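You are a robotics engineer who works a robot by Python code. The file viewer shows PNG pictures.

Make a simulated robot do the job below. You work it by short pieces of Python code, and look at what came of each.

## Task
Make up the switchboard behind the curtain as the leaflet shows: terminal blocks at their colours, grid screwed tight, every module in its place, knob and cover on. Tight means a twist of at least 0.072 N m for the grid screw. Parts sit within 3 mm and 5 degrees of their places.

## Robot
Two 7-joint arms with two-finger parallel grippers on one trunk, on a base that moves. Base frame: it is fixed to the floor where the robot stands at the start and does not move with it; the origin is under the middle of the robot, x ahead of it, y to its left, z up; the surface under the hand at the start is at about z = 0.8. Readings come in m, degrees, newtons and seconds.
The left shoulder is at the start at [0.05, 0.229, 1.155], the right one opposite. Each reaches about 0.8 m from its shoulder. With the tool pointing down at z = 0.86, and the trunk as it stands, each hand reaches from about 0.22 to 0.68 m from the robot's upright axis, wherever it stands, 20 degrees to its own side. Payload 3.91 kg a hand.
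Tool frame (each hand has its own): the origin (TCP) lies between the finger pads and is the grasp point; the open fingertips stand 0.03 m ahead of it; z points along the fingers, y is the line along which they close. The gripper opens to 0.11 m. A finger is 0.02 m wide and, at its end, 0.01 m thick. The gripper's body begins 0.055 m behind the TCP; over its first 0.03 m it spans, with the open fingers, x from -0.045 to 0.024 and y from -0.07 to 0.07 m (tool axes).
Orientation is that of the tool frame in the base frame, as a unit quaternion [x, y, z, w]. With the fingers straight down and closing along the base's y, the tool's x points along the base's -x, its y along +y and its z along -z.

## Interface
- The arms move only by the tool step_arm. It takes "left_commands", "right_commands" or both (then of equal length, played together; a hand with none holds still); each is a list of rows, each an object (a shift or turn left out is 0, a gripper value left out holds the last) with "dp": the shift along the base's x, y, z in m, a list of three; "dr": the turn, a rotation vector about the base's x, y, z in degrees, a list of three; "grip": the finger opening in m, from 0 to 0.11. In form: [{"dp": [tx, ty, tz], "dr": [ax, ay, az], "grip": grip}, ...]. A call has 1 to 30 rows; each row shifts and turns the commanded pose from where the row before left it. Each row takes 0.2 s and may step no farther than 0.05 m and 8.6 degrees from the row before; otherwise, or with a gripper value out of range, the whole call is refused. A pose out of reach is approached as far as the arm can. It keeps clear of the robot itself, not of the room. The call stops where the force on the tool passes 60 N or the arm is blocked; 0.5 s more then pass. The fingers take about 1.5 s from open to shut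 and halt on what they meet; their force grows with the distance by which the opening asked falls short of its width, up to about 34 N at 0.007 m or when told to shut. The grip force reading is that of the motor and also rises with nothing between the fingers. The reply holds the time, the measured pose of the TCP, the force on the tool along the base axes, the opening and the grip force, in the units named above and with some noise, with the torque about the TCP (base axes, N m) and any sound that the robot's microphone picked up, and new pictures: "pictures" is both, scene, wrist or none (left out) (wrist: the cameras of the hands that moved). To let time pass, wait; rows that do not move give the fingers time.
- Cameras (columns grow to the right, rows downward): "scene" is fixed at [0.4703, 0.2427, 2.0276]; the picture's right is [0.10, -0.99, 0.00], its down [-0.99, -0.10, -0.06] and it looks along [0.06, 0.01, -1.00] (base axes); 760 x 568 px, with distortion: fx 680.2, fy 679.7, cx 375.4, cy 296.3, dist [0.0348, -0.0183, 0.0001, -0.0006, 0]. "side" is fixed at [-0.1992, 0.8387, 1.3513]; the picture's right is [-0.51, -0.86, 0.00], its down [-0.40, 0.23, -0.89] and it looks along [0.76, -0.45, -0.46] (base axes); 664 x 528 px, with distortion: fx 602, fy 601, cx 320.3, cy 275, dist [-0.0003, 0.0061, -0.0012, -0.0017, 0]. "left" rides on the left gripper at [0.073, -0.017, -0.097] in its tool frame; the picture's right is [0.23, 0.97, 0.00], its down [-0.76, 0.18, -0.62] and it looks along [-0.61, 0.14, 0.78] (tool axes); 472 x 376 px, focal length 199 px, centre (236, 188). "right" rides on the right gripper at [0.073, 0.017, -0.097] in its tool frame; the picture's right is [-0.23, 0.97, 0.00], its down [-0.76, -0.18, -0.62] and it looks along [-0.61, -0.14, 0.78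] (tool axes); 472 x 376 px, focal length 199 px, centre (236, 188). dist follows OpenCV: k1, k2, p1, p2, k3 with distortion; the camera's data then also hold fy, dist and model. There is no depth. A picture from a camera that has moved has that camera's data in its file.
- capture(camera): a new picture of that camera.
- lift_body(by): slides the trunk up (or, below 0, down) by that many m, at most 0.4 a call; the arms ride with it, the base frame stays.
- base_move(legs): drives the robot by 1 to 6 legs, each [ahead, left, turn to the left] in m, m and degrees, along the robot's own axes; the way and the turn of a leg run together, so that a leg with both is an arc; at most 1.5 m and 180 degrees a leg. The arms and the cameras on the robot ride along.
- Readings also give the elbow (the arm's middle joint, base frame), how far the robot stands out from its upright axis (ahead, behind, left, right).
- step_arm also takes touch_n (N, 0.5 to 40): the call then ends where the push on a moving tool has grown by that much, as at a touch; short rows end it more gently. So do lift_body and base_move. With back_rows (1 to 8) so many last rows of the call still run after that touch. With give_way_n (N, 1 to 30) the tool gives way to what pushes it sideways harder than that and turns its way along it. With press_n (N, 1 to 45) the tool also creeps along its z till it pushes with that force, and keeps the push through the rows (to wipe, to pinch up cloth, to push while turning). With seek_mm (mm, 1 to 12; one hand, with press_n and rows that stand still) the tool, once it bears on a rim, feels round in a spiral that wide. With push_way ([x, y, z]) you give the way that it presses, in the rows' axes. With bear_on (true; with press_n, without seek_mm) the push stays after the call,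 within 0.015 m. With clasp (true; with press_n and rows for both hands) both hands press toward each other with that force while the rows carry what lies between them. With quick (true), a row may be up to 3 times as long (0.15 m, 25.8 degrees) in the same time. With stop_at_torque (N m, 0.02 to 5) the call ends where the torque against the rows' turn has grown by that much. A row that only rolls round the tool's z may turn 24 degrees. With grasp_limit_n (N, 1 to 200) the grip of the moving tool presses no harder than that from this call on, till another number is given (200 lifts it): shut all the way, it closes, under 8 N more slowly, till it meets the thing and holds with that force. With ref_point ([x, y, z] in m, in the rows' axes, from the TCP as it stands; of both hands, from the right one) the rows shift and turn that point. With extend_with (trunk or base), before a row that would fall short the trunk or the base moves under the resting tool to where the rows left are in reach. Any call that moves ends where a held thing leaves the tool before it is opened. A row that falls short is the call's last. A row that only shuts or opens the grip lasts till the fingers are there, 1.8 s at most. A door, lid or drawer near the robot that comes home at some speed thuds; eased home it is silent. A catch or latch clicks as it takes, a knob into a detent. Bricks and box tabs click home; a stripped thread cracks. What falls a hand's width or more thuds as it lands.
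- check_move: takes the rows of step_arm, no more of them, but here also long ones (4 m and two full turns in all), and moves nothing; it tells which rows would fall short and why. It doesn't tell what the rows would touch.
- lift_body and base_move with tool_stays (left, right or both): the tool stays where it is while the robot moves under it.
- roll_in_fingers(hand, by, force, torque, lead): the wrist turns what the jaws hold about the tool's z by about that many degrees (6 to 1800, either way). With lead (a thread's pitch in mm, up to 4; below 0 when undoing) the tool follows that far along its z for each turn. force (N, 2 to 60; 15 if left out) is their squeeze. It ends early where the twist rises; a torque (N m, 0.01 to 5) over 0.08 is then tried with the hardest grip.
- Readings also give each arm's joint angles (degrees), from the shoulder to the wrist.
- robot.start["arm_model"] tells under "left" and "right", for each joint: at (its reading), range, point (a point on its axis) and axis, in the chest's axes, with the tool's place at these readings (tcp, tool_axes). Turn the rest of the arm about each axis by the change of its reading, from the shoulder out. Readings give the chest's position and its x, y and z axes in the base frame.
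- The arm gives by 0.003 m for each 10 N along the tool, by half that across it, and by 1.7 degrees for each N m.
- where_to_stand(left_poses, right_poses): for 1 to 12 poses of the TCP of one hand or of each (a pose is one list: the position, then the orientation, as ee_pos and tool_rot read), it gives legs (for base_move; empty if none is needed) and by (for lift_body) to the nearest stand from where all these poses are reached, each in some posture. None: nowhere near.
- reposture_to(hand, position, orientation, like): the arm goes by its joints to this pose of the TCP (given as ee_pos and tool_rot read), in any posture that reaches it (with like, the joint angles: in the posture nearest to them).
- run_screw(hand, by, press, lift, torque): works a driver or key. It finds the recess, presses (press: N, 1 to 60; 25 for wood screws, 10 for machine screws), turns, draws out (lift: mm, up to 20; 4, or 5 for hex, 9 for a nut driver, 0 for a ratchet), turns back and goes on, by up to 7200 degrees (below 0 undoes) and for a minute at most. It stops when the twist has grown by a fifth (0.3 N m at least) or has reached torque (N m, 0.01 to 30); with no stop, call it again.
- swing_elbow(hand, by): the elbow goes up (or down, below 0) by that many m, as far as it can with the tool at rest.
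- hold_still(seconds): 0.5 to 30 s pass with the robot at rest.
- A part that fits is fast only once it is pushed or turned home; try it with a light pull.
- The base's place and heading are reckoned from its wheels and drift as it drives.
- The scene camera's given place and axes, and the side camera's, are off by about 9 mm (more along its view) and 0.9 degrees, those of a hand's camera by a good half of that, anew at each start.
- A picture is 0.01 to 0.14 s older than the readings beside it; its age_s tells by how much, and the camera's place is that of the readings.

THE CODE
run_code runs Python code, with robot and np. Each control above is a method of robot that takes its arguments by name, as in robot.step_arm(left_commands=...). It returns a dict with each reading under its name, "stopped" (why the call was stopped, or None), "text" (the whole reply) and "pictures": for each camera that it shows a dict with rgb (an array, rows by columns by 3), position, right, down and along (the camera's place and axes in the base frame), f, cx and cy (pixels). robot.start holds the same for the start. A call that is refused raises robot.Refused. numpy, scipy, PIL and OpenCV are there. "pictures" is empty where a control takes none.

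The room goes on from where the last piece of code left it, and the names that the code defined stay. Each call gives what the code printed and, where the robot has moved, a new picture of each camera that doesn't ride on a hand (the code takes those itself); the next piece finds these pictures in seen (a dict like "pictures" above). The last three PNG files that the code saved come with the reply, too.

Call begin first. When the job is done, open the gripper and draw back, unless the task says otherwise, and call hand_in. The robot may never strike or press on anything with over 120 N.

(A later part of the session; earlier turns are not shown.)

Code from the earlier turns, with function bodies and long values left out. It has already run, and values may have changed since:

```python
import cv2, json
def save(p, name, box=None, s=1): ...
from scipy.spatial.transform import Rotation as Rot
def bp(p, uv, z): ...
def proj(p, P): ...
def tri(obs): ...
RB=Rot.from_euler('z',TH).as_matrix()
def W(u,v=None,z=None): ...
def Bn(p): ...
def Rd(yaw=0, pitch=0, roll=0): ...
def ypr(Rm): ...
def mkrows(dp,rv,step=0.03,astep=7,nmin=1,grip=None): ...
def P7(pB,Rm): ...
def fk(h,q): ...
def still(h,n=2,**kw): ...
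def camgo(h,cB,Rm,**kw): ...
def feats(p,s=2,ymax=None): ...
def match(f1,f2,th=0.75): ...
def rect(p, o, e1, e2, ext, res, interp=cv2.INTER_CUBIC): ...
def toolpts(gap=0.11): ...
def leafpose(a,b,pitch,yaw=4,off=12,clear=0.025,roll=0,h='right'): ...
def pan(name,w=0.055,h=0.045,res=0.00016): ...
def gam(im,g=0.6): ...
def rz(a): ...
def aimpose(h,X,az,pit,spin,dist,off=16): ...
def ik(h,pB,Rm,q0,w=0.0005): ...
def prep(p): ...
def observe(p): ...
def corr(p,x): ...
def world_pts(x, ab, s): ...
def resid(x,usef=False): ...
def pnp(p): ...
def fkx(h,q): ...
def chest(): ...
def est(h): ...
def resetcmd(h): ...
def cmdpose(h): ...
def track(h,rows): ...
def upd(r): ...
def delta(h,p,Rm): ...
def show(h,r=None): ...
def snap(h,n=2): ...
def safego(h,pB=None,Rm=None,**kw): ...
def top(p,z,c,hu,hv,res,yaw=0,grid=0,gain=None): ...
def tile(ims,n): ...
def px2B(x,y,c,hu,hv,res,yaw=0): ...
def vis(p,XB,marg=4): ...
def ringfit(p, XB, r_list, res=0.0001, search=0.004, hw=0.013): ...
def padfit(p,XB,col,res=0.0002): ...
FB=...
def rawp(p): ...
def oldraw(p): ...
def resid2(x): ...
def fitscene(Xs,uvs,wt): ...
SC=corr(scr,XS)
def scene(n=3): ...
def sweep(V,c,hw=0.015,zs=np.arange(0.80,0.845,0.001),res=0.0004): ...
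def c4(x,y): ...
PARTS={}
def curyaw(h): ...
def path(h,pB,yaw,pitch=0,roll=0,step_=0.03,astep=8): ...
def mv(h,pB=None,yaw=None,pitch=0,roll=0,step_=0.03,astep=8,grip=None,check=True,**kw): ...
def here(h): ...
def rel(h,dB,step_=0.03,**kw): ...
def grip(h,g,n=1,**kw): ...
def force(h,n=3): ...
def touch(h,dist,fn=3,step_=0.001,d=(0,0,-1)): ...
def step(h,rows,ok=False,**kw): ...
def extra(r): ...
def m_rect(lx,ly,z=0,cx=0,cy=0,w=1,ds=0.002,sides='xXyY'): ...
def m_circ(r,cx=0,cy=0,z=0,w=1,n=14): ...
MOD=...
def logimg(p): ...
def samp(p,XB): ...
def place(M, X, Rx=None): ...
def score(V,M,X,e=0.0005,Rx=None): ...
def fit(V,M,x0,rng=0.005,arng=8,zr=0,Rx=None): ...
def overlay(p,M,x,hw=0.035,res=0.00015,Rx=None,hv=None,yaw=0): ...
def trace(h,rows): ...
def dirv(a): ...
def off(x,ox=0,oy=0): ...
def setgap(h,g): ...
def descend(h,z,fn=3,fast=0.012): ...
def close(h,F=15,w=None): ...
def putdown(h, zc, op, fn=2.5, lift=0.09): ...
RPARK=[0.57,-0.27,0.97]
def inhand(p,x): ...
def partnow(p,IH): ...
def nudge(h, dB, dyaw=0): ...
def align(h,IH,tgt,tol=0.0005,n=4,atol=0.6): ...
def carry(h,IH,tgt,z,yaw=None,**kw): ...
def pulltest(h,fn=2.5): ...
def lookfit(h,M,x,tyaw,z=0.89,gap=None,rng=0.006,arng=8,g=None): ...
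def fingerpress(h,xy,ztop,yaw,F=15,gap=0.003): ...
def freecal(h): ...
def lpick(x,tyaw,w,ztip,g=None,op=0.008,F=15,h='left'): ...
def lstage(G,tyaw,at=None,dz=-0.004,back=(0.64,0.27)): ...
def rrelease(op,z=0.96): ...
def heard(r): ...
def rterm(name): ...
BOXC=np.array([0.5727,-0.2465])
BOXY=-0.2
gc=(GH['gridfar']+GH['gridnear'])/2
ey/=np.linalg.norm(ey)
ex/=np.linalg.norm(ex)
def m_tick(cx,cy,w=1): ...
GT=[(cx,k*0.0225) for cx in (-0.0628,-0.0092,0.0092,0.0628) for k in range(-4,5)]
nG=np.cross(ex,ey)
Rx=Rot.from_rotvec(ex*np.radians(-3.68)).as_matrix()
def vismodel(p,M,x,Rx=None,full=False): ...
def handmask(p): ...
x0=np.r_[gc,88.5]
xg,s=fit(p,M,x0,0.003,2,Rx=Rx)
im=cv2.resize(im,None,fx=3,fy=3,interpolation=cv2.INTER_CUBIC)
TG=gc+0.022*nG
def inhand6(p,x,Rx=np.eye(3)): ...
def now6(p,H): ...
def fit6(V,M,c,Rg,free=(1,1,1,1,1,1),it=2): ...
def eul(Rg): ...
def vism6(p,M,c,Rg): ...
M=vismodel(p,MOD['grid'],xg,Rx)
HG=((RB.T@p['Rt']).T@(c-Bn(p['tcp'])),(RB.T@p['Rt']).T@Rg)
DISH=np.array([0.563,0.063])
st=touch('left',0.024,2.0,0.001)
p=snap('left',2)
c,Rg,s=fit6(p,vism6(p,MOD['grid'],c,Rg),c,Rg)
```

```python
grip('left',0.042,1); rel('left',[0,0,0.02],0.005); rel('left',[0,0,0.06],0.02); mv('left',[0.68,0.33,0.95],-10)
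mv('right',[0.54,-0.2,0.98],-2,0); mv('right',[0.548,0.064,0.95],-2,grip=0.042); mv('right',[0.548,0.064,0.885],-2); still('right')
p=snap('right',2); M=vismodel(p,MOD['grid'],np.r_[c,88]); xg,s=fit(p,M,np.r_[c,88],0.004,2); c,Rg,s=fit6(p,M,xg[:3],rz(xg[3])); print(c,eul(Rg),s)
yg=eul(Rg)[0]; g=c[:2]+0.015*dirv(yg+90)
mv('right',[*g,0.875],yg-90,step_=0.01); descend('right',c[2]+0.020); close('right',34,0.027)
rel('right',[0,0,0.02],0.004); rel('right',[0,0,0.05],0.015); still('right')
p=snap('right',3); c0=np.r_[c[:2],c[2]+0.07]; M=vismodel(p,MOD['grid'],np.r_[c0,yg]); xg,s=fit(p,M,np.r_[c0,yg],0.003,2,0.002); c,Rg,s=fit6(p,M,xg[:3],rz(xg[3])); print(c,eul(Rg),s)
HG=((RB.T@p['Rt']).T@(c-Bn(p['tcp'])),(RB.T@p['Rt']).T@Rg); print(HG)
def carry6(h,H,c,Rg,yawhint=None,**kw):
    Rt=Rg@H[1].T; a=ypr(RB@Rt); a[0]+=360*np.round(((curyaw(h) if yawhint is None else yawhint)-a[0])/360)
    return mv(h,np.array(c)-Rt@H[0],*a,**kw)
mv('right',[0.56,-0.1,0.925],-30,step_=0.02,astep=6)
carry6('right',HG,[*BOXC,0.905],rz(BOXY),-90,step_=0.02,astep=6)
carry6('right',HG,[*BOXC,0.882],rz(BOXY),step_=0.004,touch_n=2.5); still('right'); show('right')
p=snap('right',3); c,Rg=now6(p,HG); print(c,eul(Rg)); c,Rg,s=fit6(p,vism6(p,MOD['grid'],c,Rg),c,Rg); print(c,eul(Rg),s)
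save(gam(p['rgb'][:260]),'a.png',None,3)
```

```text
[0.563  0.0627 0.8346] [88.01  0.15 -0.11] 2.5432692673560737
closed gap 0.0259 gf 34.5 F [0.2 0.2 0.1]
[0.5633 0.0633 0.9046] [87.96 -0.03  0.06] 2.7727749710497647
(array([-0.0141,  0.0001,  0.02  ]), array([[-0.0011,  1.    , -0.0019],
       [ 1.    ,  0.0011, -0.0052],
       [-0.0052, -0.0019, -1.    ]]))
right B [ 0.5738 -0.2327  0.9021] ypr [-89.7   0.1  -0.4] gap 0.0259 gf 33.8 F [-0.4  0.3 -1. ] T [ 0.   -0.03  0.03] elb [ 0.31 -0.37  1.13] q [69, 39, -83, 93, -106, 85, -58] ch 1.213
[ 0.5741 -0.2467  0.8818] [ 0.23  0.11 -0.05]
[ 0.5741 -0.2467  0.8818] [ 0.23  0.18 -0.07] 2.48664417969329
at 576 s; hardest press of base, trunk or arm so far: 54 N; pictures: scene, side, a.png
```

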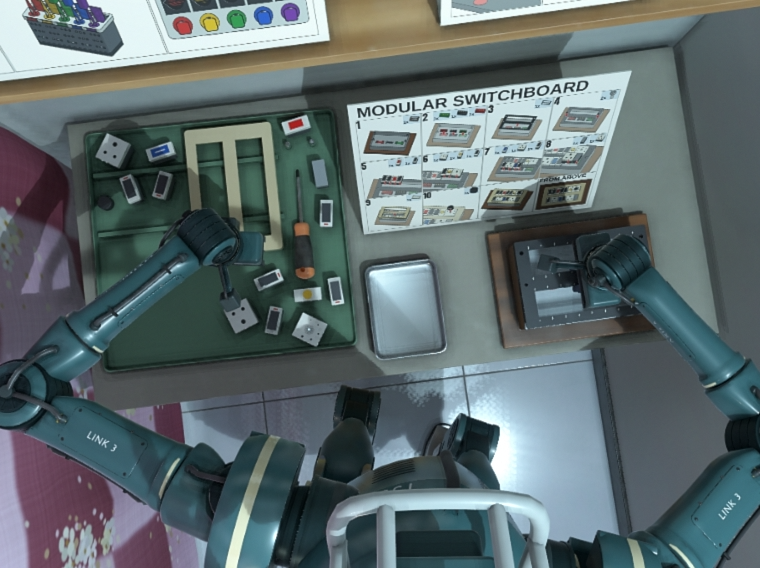

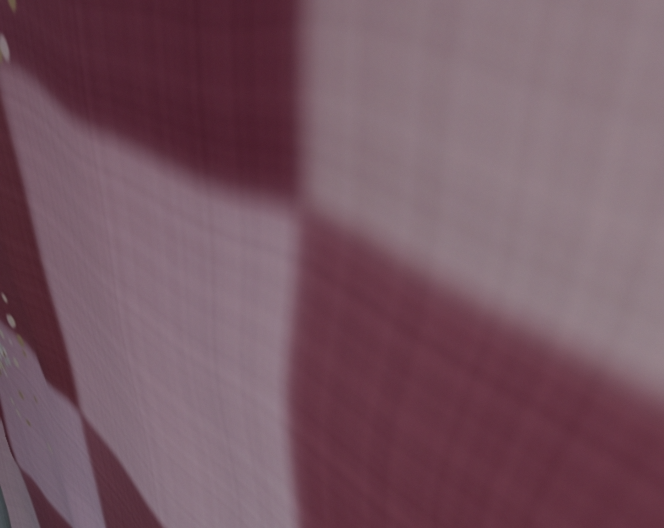

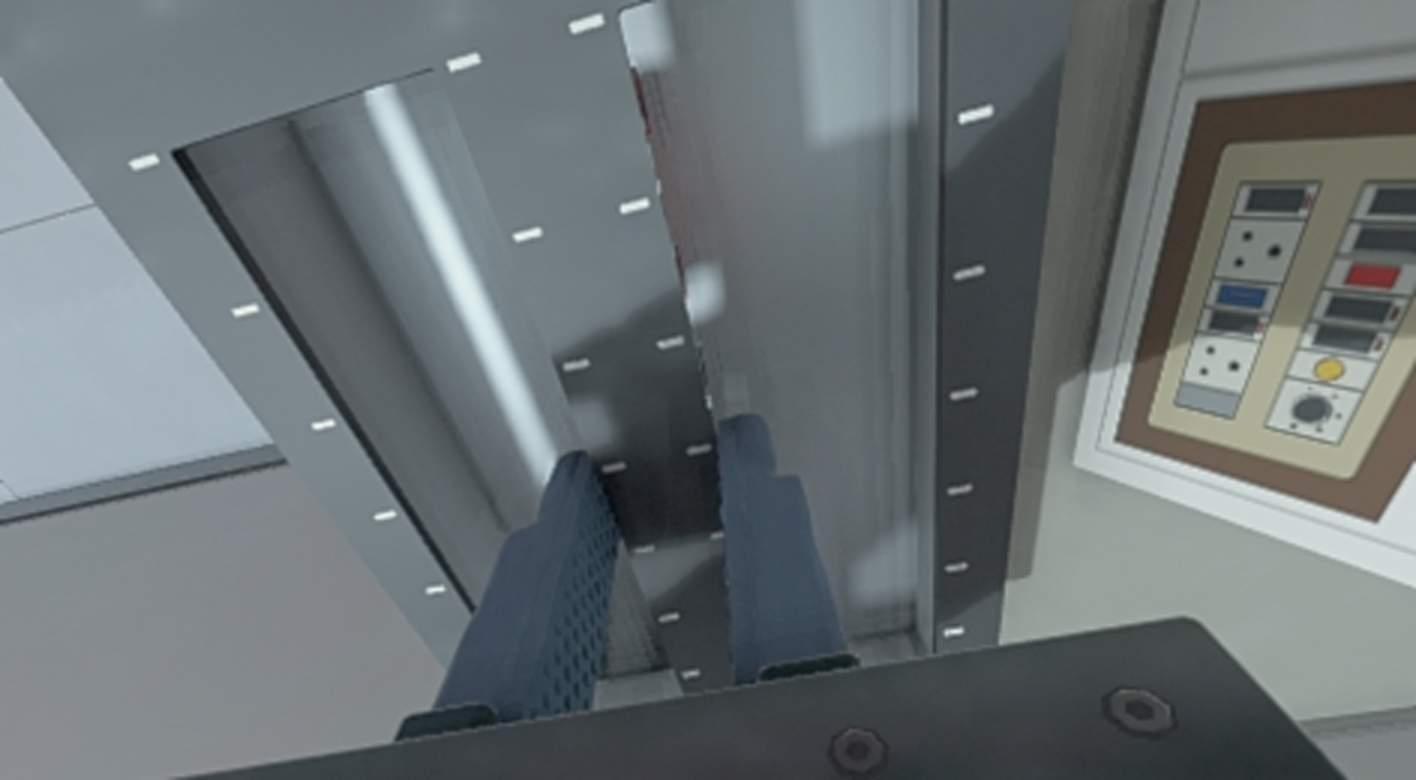

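```python
def gridnow(n=1):
    p=snap('right',n); c,Rg=now6(p,HG); return p,c,eul(Rg)
nudge('right',[-0.0012,0.0002],-0.4); p,c,e=gridnow(); print(c,e)
rel('right',[0,0,-0.003],0.0015,touch_n=2.5); still('right'); p,c,e=gridnow(); print(c,e)
st=touch('right',0.013,2.5,0.0006); F=force('right'); p,c,e=gridnow(2); print(c,e,F); show('right')
c,Rg=now6(p,HG); c,Rg,s=fit6(p,vism6(p,MOD['grid'],c,Rg),c,Rg); print(c,eul(Rg),s)
```

```text
[ 0.5728 -0.2472  0.8817] [-0.22  0.13  0.01]
[ 0.5726 -0.247   0.8786] [-0.28  0.07 -0.05]
   >> stopped in row 18 (right hand): touch
[ 0.5723 -0.2458  0.8695] [-0.29  0.08  0.05] [-0.1742 -0.1751  0.25  ]
right B [ 0.5723 -0.232   0.8895] ypr [-90.2   0.1  -0.4] gap 0.0259 gf 34.2 F [0.  0.  1.1] T [ 0.   -0.07 -0.02] elb [ 0.31 -0.37  1.12] q [68, 39, -84, 93, -107, 84, -58] ch 1.213
[ 0.5723 -0.2459  0.8695] [-0.3   0.14  0.07] 2.5135922815118517
at 583 s; hardest press of base, trunk or arm so far: 54 N; pictures: scene, side
```

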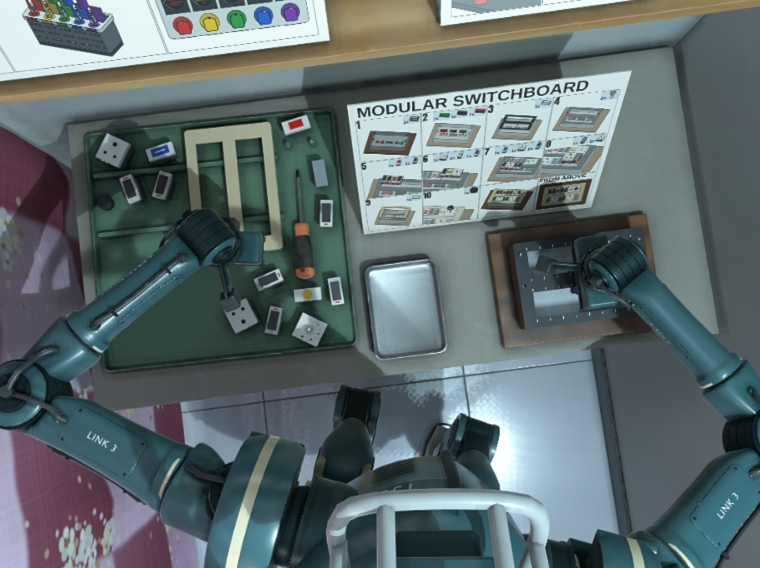

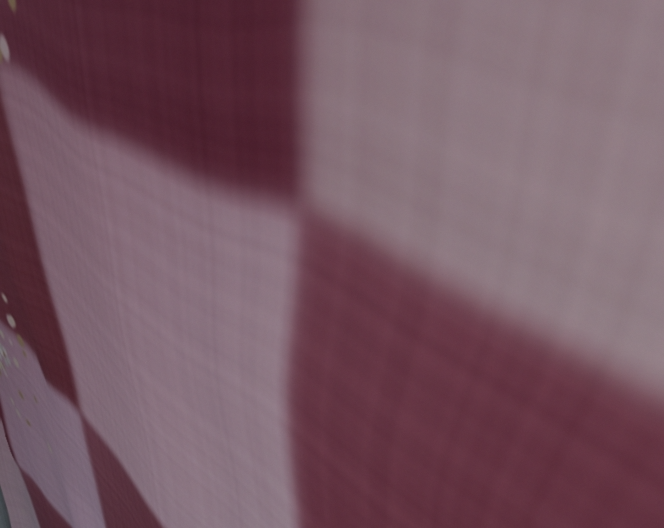

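```python
r=step('right',[{'dp':[0,0,0]}]*6,ok=True,press_n=6); p,c,e=gridnow(); print(c,e); show('right')
grip('right',0.04,1); rel('right',[0,0,0.025],0.005); freecal('right'); mv('right',[*here('right')[:2],0.935]); grip('right',0.11,0)
VB3=[]
for pB,yw in [([0.59,-0.19,0.925],-90),([0.60,-0.17,0.925],-10),([0.60,-0.31,0.925],-20),([0.57,-0.30,0.925],-180),([0.59,-0.29,0.925],-270),([0.57,-0.17,0.925],-180)]:
    mv('right',pB,yw); still('right'); VB3.append(snap('right',3))
mv('right',RPARK,-90)
o=[]
for p in VB3:
    c0=np.r_[BOXC,0.869]; c,Rg,s=fit6(p,vism6(p,MOD['grid'],c0,rz(BOXY)),c0,rz(BOXY)); print(c,eul(Rg),s); o.append(np.r_[c,eul(Rg)])
print(np.mean(o,0))
ims=[]
for k in ('bL','bR','pL','pR'):
    V=[p for p in VB3 if vis(p,np.r_[FB[k][:2],0.869],10)][:3]
    ims+=[top(p,0.869,FB[k],0.016,0.016,0.0001,gain=0.6) for p in V]+[np.zeros((5,5,3),np.uint8)]*(3-len(V))
save(tile(ims,6),'a.png')
```

```text
[ 0.5727 -0.2461  0.8697] [-0.29  0.05  0.05]
right B [ 0.5728 -0.2323  0.8898] ypr [-90.2   0.1  -0.3] gap 0.0259 gf 34.0 F [-0.4 -1.7  4.5] T [ 0.02 -0.03 -0.05] elb [ 0.31 -0.37  1.12] q [68, 39, -84, 93, -107, 84, -58] ch 1.213
[ 0.5729 -0.2461  0.8699] [-0.25  0.13 -0.02] 2.102026188510588
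[ 0.5726 -0.2462  0.8701] [-0.24 -0.01  0.03] 2.1959153214673033
[ 0.5729 -0.246   0.8698] [-0.22 -0.16 -0.16] 2.3856609331422978
[ 0.573  -0.2462  0.8713] [-0.21  0.02  0.02] 2.163649889339964
[ 0.5729 -0.2466  0.8702] [-0.2   0.01 -0.12] 2.0520483697764575
[ 0.5739 -0.2457  0.8707] [-0.29  0.03 -0.07] 2.2961514906919733
[ 0.573  -0.2461  0.8703 -0.235   0.0033 -0.0533]
at 610 s; hardest press of base, trunk or arm so far: 54 N; pictures: scene, side, a.png
```

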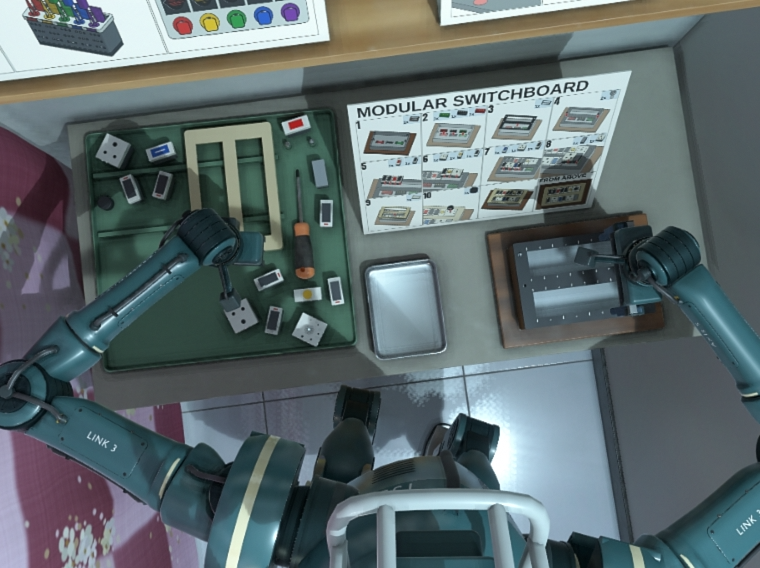

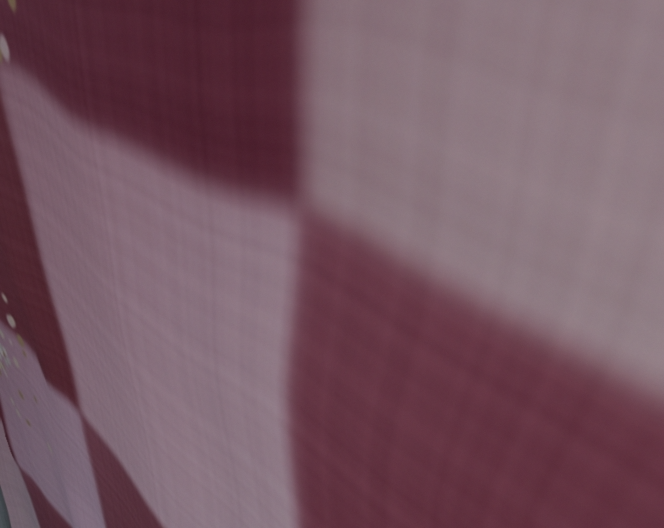

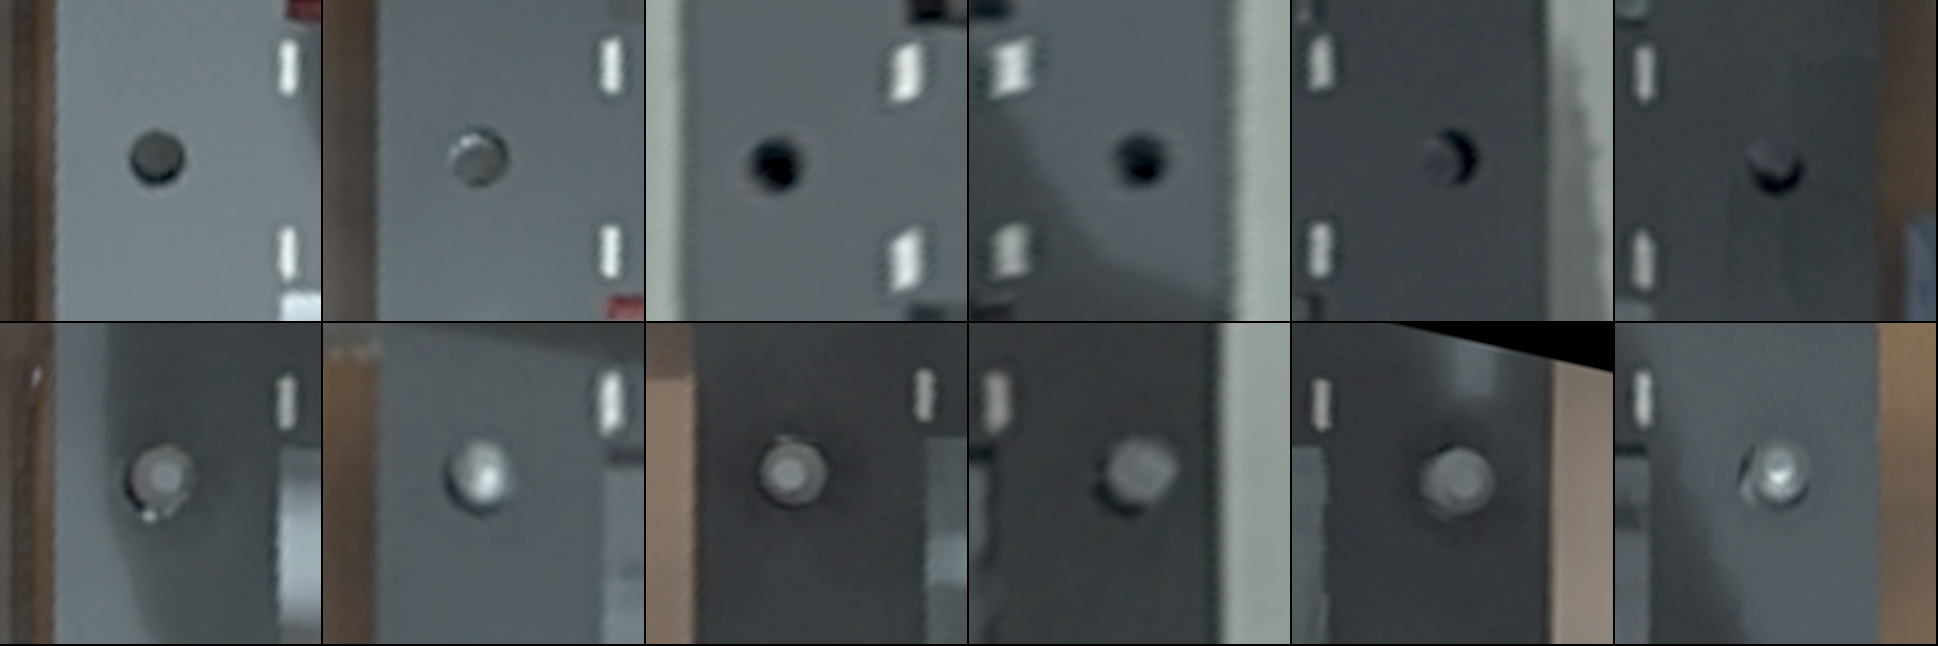

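```python
GC=np.array([0.5730,-0.2461,0.8702]); GY=-0.23
VS=[]
mv('left',[0.80,0.26,0.94],-10,grip=0.08)
for pB,yw,pt in [([0.875,0.225,0.89],-5,10),([0.87,0.225,0.885],-5,35),([0.885,0.22,0.885],-80,10),([0.885,0.215,0.885],-70,35)]:
    mv('left',pB,yw,pt,step_=0.02); still('left'); VS.append(snap('left',4)); show('left')
ims=[]
for p in VS:
    uv=proj(p,W([0.888,0.216,0.815])); x,y=int(uv[0]),int(uv[1]); x=np.clip(x,60,412); y=np.clip(y,45,330)
    ims.append(cv2.resize(gam(p['rgb'][y-45:y+45,x-60:x+60][::-1,::-1]),None,fx=6,fy=6,interpolation=cv2.INTER_CUBIC))
save(tile(ims,2),'a.png')
```

```text
left B [0.8769 0.2245 0.8875] ypr [-5.  10.  -0.1] gap 0.0798 gf 0.1 F [-0.4  0.4  0.3] T [ 0.01  0.01 -0.03] elb [0.6  0.41 1.11] q [61, 43, -64, 66, 63, -78, 37] ch 1.2132
left B [0.8717 0.2255 0.8812] ypr [-5.  35.2 -0. ] gap 0.0798 gf 0.0 F [ 0.6 -0.1  0.3] T [0.01 0.03 0.02] elb [0.57 0.46 1.09] q [51, 53, -66, 87, 38, -60, 59] ch 1.2132
left B [0.8873 0.2184 0.8815] ypr [-80.1   9.9   0.2] gap 0.0798 gf 0.1 F [-0.2 -0.7  0.1] T [-0.03 -0.   -0.04] elb [0.62 0.39 1.12] q [67, 40, -73, 51, 83, -74, -50] ch 1.2147
left B [0.8867 0.2142 0.8821] ypr [-69.7  34.8  -1. ] gap 0.0798 gf 0.1 F [ 0.4 -0.6 -0.1] T [0.   0.01 0.  ] elb [0.58 0.44 1.1 ] q [54, 49, -60, 60, 97, -56, -52] ch 1.2147
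at 619 s; hardest press of base, trunk or arm so far: 54 N; pictures: scene, side, a.png
```

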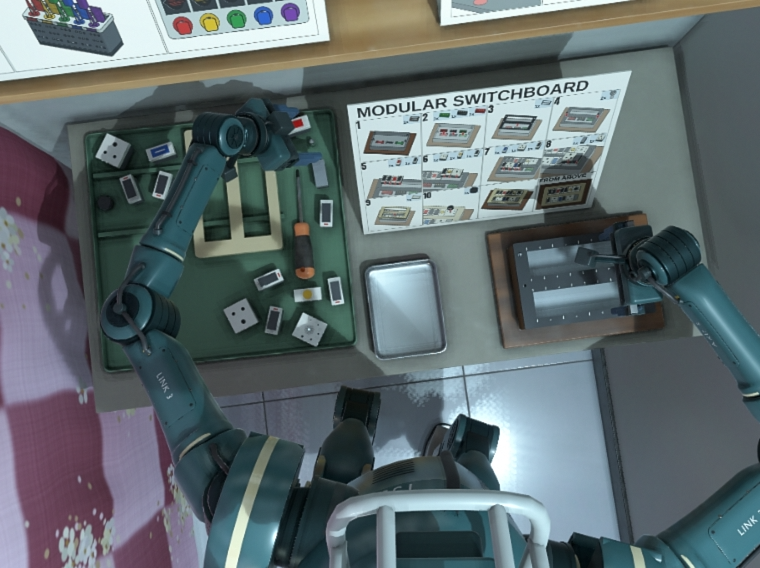

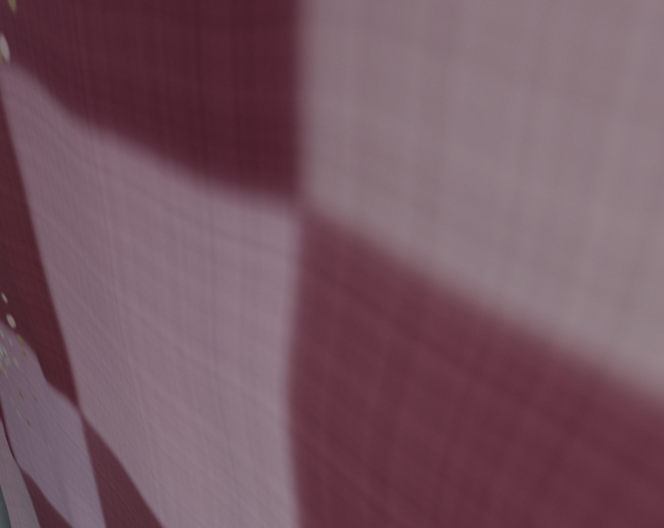

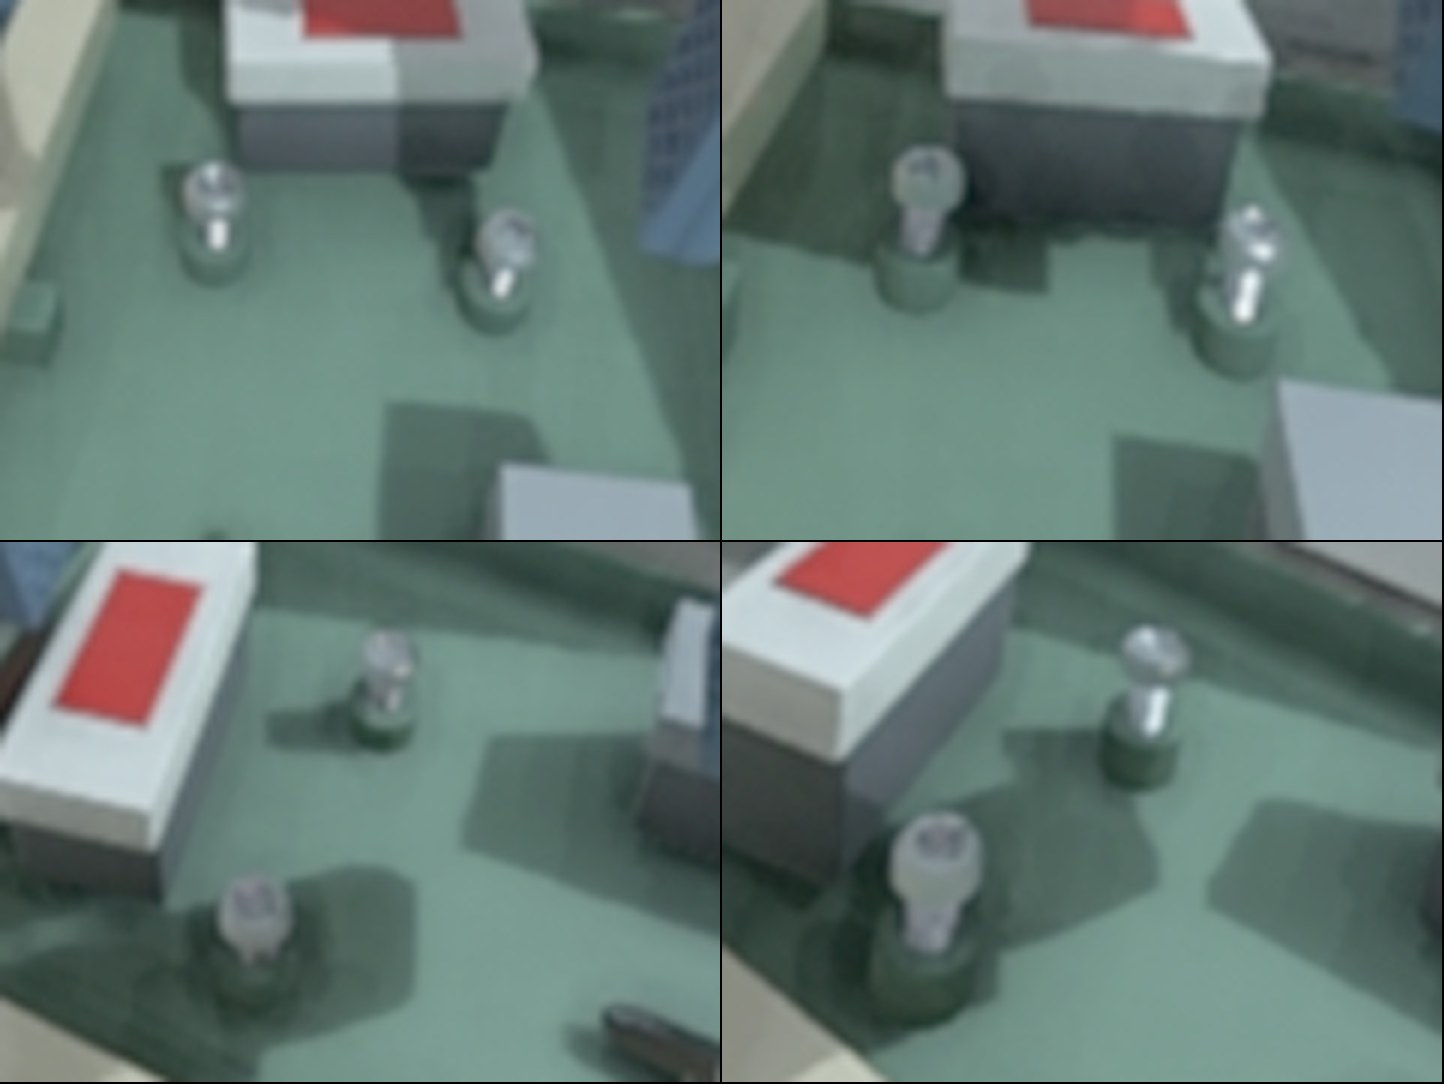

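```python
def crop2uv(i,x,y,cen):
    p=VS[i]; uv=proj(p,W(cen)); cx,cy=np.clip(int(uv[0]),60,412),np.clip(int(uv[1]),45,330)
    x-=722*(i%2); y-=542*(i//2)
    return (cx+59-((x+0.5)/6-0.5),cy+44-((y+0.5)/6-0.5))
cen=[0.888,0.216,0.815]
for nm,pts in (('s1 top',[(213,183),(928,168),(255,901),(940,842)]),('s2 top',[(512,232),(1256,226),(391,652),(1156,645)]),('s1 sleeve',[(217,240),(919,250),(256,950),(927,938)]),('s2 sleeve',[(499,287),(1242,308),(384,708),(1146,728)])):
    X,e=tri([(VS[i],crop2uv(i,*pts[i],cen)) for i in range(4)]); print(nm,Bn(X),e); PARTS[nm]=Bn(X)
ims=[]
for k in ('s1 top','s2 top'):
    for p in VS:
        X=PARTS[k]; d=X-Bn(p['position']); d[2]=0; d/=np.linalg.norm(d); e_=np.array([d[1],-d[0],0])
        im=gam(rect(p,X,e_,[0,0,-1.],(-0.012,0.012,-0.01,0.03),0.00008)).copy()
        for z in np.arange(-0.01,0.03,0.005): im[int(round((z+0.01)/0.00008)),::5]=(255,255,0)
        for z in np.arange(-0.01,0.011,0.005): im[::5,int(round((z+0.012)/0.00008))]=(255,255,0)
        ims.append(im)
save(tile(ims,4),'a.png')
```

```text
s1 top [0.8924 0.2381 0.8233] [array([-0.3, -0.1]), array([-0.1,  0.7]), array([-0.2,  0. ]), array([ 0.3, -0.9])]
s2 top [0.8911 0.1933 0.8237] [array([ 0.2, -0.1]), array([0.2, 0. ]), array([0. , 0.6]), array([-0. , -0.4])]
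s1 sleeve [0.8925 0.2377 0.8092] [array([0. , 0.7]), array([-0.2,  0.1]), array([-0.3,  0.3]), array([-0.1, -1.3])]
s2 sleeve [0.8908 0.1929 0.8098] [array([0.2, 0.4]), array([ 0.6, -0.7]), array([-0.5,  1.1]), array([ 0.4, -0.3])]
at 619 s; hardest press of base, trunk or arm so far: 54 N; pictures: a.png
```

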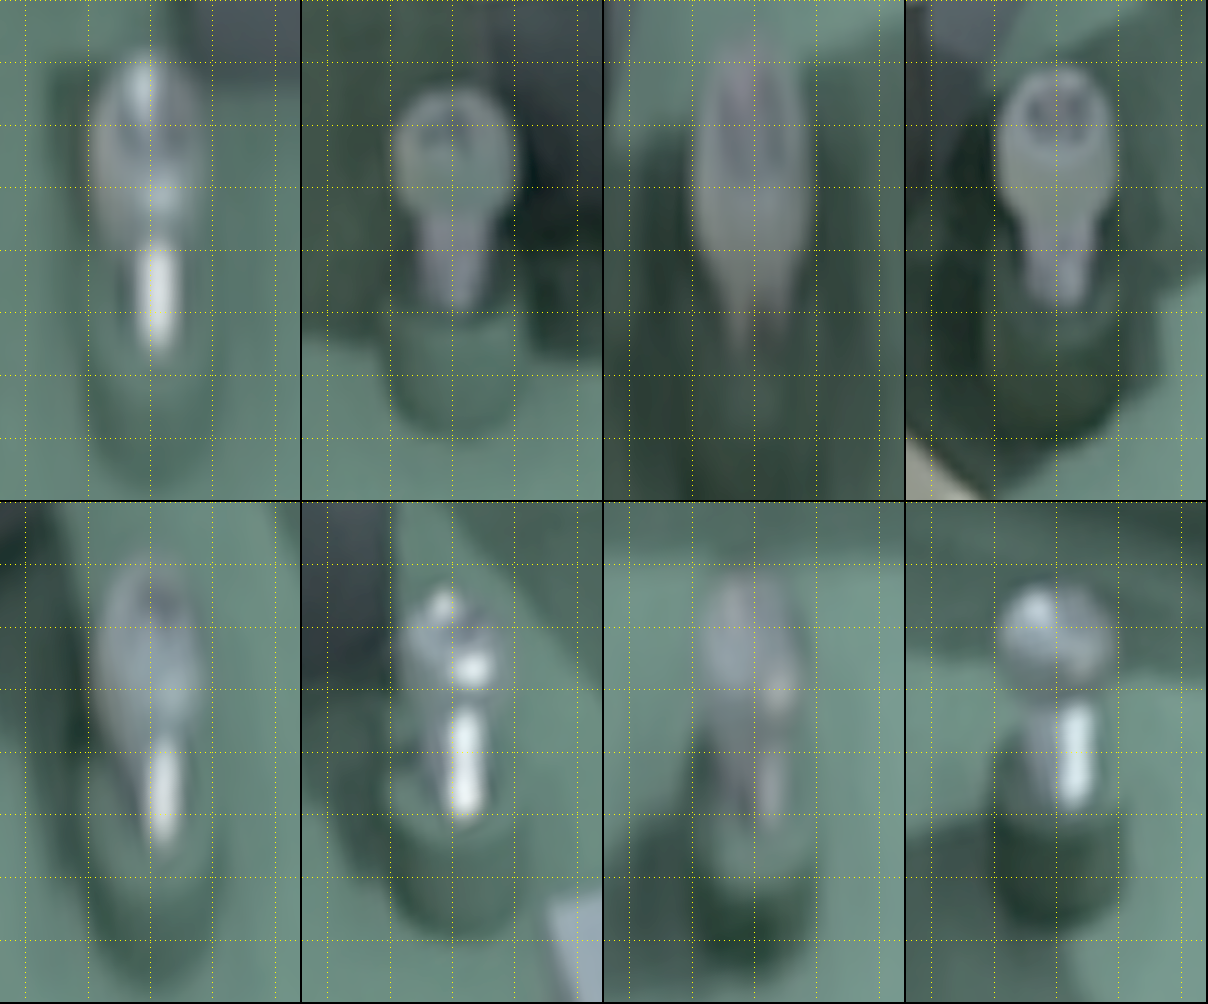

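```python
def proj_draw(p,PB,s=8,box=None,col=(255,0,255),g=0.7,flip=True):
    im=cv2.resize(gam(p['rgb'][box[1]:box[3],box[0]:box[2]],g),None,fx=s,fy=s,interpolation=cv2.INTER_CUBIC)
    if PB is not None:
        for uv in proj(p,W(PB)).reshape(-1,2): cv2.circle(im,(int(round((uv[0]-box[0]+0.5)*s-0.5)),int(round((uv[1]-box[1]+0.5)*s-0.5))),1,col,-1)
    return im[::-1,::-1].copy() if flip else im
def circ3(c,r,n=24): return np.array([[c[0]+r*np.cos(a),c[1]+r*np.sin(a),c[2]] for a in np.linspace(0,2*np.pi,n,endpoint=False)])
def screwpts(top_): 
    t=np.array(top_); return np.vstack([circ3(t-[0,0,0.0037],0.00475),circ3(t,0.003,12),circ3(t-[0,0,0.0197],0.0025,16)])
def boxat(p,XB,w=30,h=30):
    uv=proj(p,W(XB)); x,y=int(np.clip(uv[0],w,472-w)),int(np.clip(uv[1],h,376-h)); return (x-w,y-h,x+w,y+h)
s2=PARTS['s2 top'].copy(); s1=PARTS['s1 top'].copy()
mv('left',[0.88,0.21,0.90],0,5,step_=0.02,grip=0.02); mv('left',[s2[0],s2[1],0.875],5,0,step_=0.015); setgap('left',0.02); still('left'); show('left')
pa=snap('left',3)
rel('left',[0,0,-0.015],0.003,touch_n=2.5); still('left'); pb=snap('left',3); show('left')
save(tile([proj_draw(p,screwpts(s2),10,boxat(p,s2,35,35)) for p in (pa,pb)],2),'a.png')
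```

```text
left B [0.8921 0.1935 0.872 ] ypr [ 5.1 -0.   0.1] gap 0.0206 gf 0.1 F [-0.4 -0.3  0.9] T [ 0.01 -0.02  0.01] elb [0.63 0.33 1.12] q [68, 28, -70, 38, 71, -81, 36] ch 1.2143
left B [0.8919 0.1926 0.8579] ypr [ 5.1 -0.1  0.1] gap 0.0206 gf 0.0 F [0.5 0.2 0.3] T [0.01 0.04 0.02] elb [0.63 0.32 1.11] q [67, 27, -70, 36, 71, -79, 34] ch 1.2143
at 625 s; hardest press of base, trunk or arm so far: 54 N; pictures: scene, side, a.png
```

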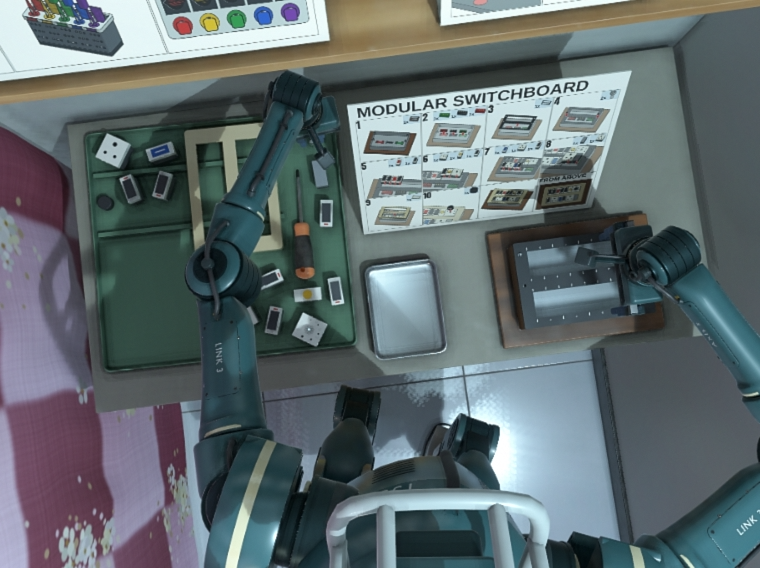

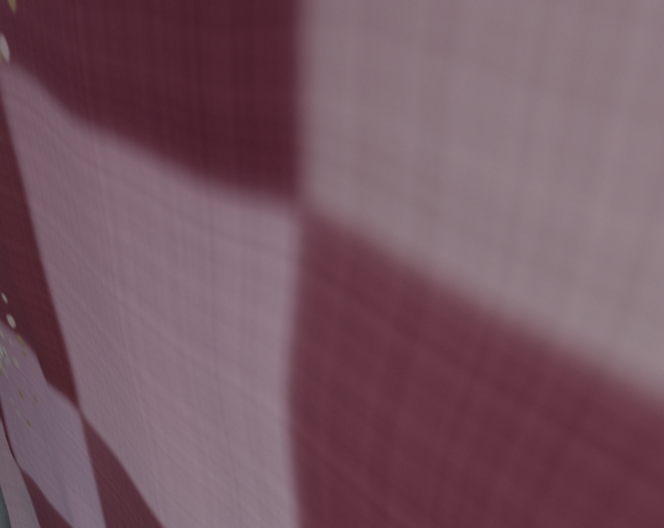

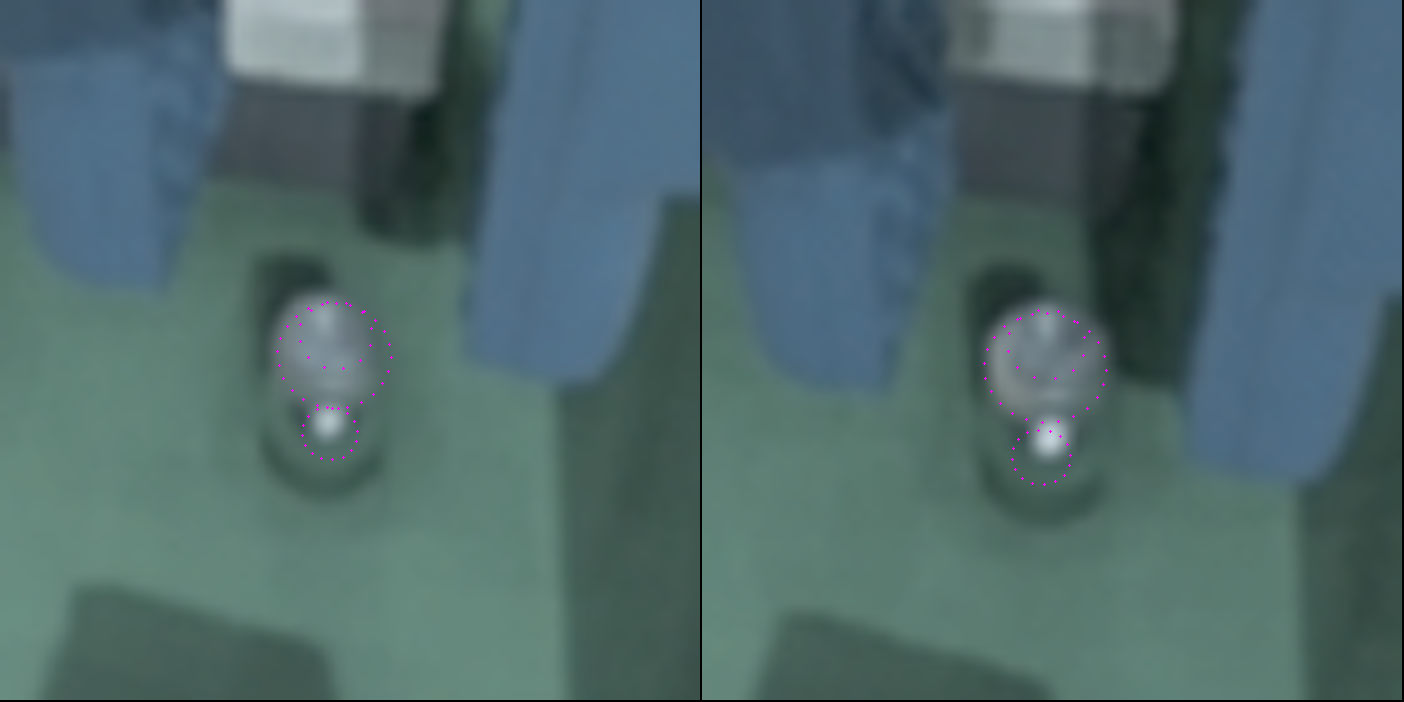

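```python
rel('left',[0,0,-0.0108],0.0015,touch_n=2.5); still('left'); show('left')
close('left',30); pc=snap('left',3); show('left')
HS=(RB.T@pc['Rt']).T@(s2-Bn(pc['tcp'])); print(HS)
rel('left',[0,0,0.014],0.002); print(force('left')); rel('left',[0,0,0.03],0.01); still('left'); pd=snap('left',3); show('left')
def stop_(p,HS): return Bn(p['tcp']+p['Rt']@HS)
save(tile([proj_draw(p,screwpts(stop_(p,HS)),10,boxat(p,stop_(p,HS),35,35)) for p in (pc,pd)],2),'a.png')
```

```text
left B [0.8924 0.1936 0.8475] ypr [ 5.1 -0.1  0.1] gap 0.0206 gf 0.1 F [-0.3  0.2  0.4] T [ 0.   -0.03 -0.01] elb [0.63 0.31 1.11] q [67, 26, -70, 33, 71, -78, 33] ch 1.2143
closed gap 0.0081 gf 27.1 F [ 0.1  0.  -0.2]
left B [0.8926 0.1935 0.8476] ypr [ 5.1 -0.   0. ] gap 0.0081 gf 27.1 F [-0.9 -0.2  0.5] T [-0.03  0.03 -0.01] elb [0.63 0.31 1.11] q [67, 26, -70, 33, 71, -78, 33] ch 1.2143
[ 0.001  -0.      0.0238]
[-0.0573 -0.2023 -0.15  ]
left B [0.8913 0.1927 0.8901] ypr [5.  0.2 0.1] gap 0.0081 gf 27.4 F [-0.2  0.7  0.1] T [-0.    0.03 -0.01] elb [0.63 0.33 1.12] q [69, 30, -69, 42, 70, -83, 37] ch 1.2143
at 634 s; hardest press of base, trunk or arm so far: 54 N; pictures: scene, side, a.png
```

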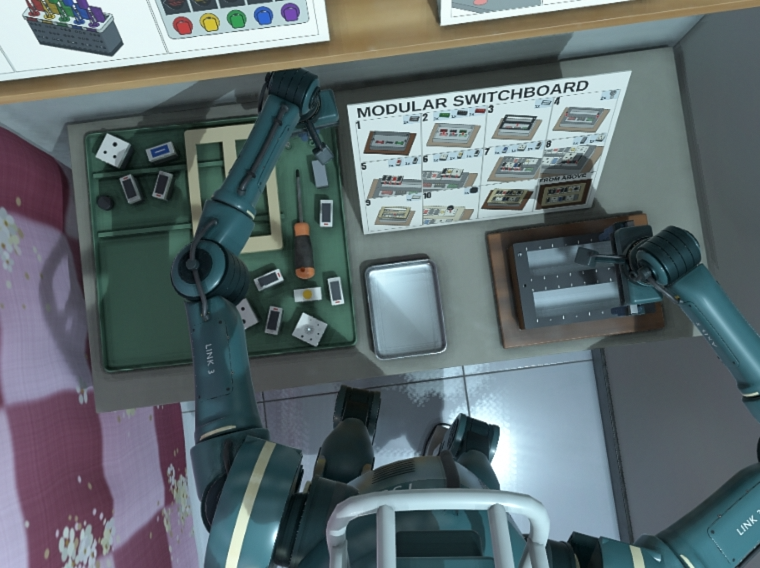

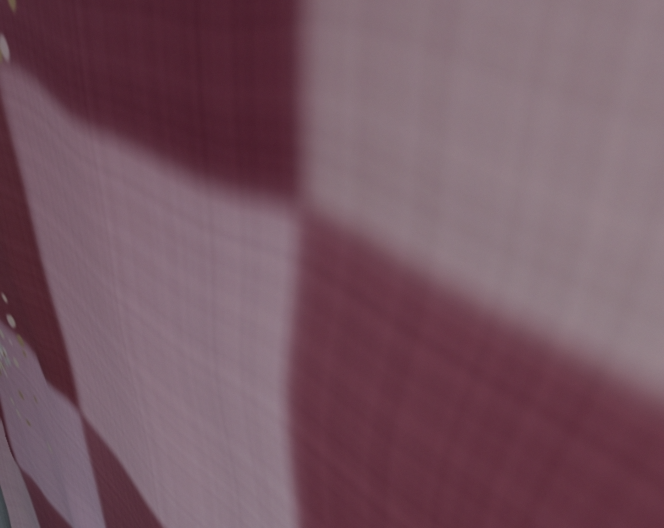

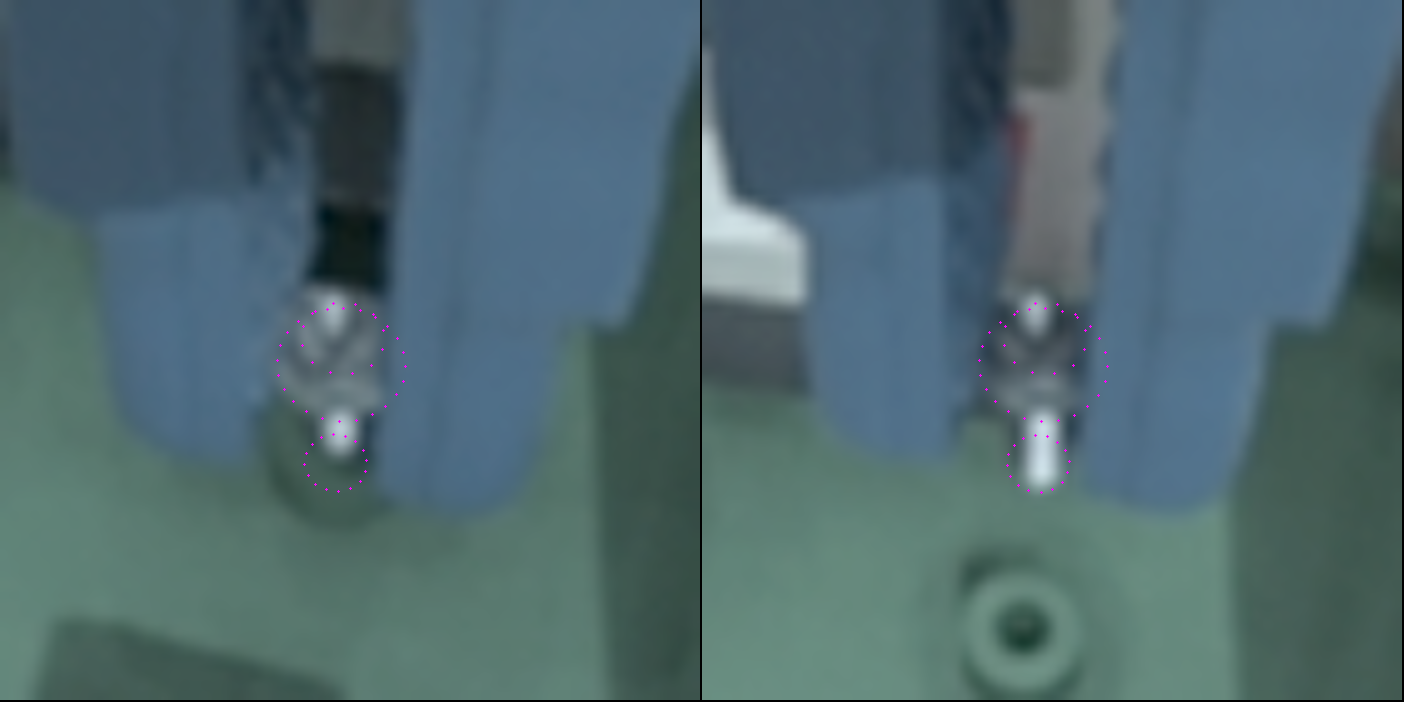

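```python
MTICK=np.array(sum([m_tick(*t) for t in GT],[]))
def loc(p,M=None,verbose=True):
    M=MTICK if M is None else M
    x0=np.r_[GC,GY]; Mv=vismodel(p,M,x0); x,s=fit(p,Mv,x0,0.003,0); c,Rg,s=fit6(p,Mv,x[:3],rz(GY),(1,1,1,0,0,0))
    d=W(GC-c); q=dict(p); q['position']=p['position']+d; q['tcp']=p['tcp']+d
    if verbose: print('  loc mm',np.round(Bn(d)*1e3,2),'n',len(Mv),'s',round(s,2))
    return q
def G2B(x,y,z=0): return np.r_[GC[:2]+x*dirv(GY)+y*dirv(GY+90),GC[2]+z]
HL,HR=G2B(0,0.103),G2B(0,-0.103); print(HL,HR)
RPARK2=[0.50,-0.325,0.99]
mv('right',RPARK2,-20,10); show('right')
rel('left',[0,0,0.04],0.02); mv('left',[0.68,0.24,0.95],-20); mv('left',[0.58,0.0,0.95],-90); mv('left',[HL[0],HL[1],0.95],-90,step_=0.02)
HS=np.array([0.0006,0,0.0238])
mv('left',[HL[0],HL[1]-0.0006,0.921],-90,step_=0.005,touch_n=2); still('left'); show('left')
p=loc(snap('left',3)); t=stop_(p,HS); print(t-[0,0,0.0197]-HL)
save(tile([proj_draw(p,np.vstack([screwpts(t),circ3(HL,0.00275)]),10,boxat(p,t,35,35)),cv2.resize(gam(p['rgb'][:240]),None,fx=2,fy=2)],2),'a.png')
```

```text
[ 0.5734 -0.1431  0.8702] [ 0.5726 -0.3491  0.8702]
right B [ 0.4997 -0.3244  0.9896] ypr [-20.   10.   -0.2] gap 0.1099 gf 0.0 F [-0.1  0.2 -0.1] T [-0.02  0.01  0.01] elb [ 0.19 -0.43  1.19] q [79, 65, -84, 114, -103, 82, -133] ch 1.2143
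left B [ 0.5731 -0.1443  0.9199] ypr [-90.1  -0.2  -0.9] gap 0.0081 gf 27.7 F [-0.1 -0.1 -0.3] T [-0.02 -0.01 -0.04] elb [0.59 0.15 1.11] q [70, -4, -82, 70, 69, -92, 5] ch 1.2147
  loc mm [ 1.04 -0.22  0.87] n 42 s 1.67
[ 0.     -0.0008  0.0067]
at 646 s; hardest press of base, trunk or arm so far: 54 N; pictures: scene, side, a.png
```

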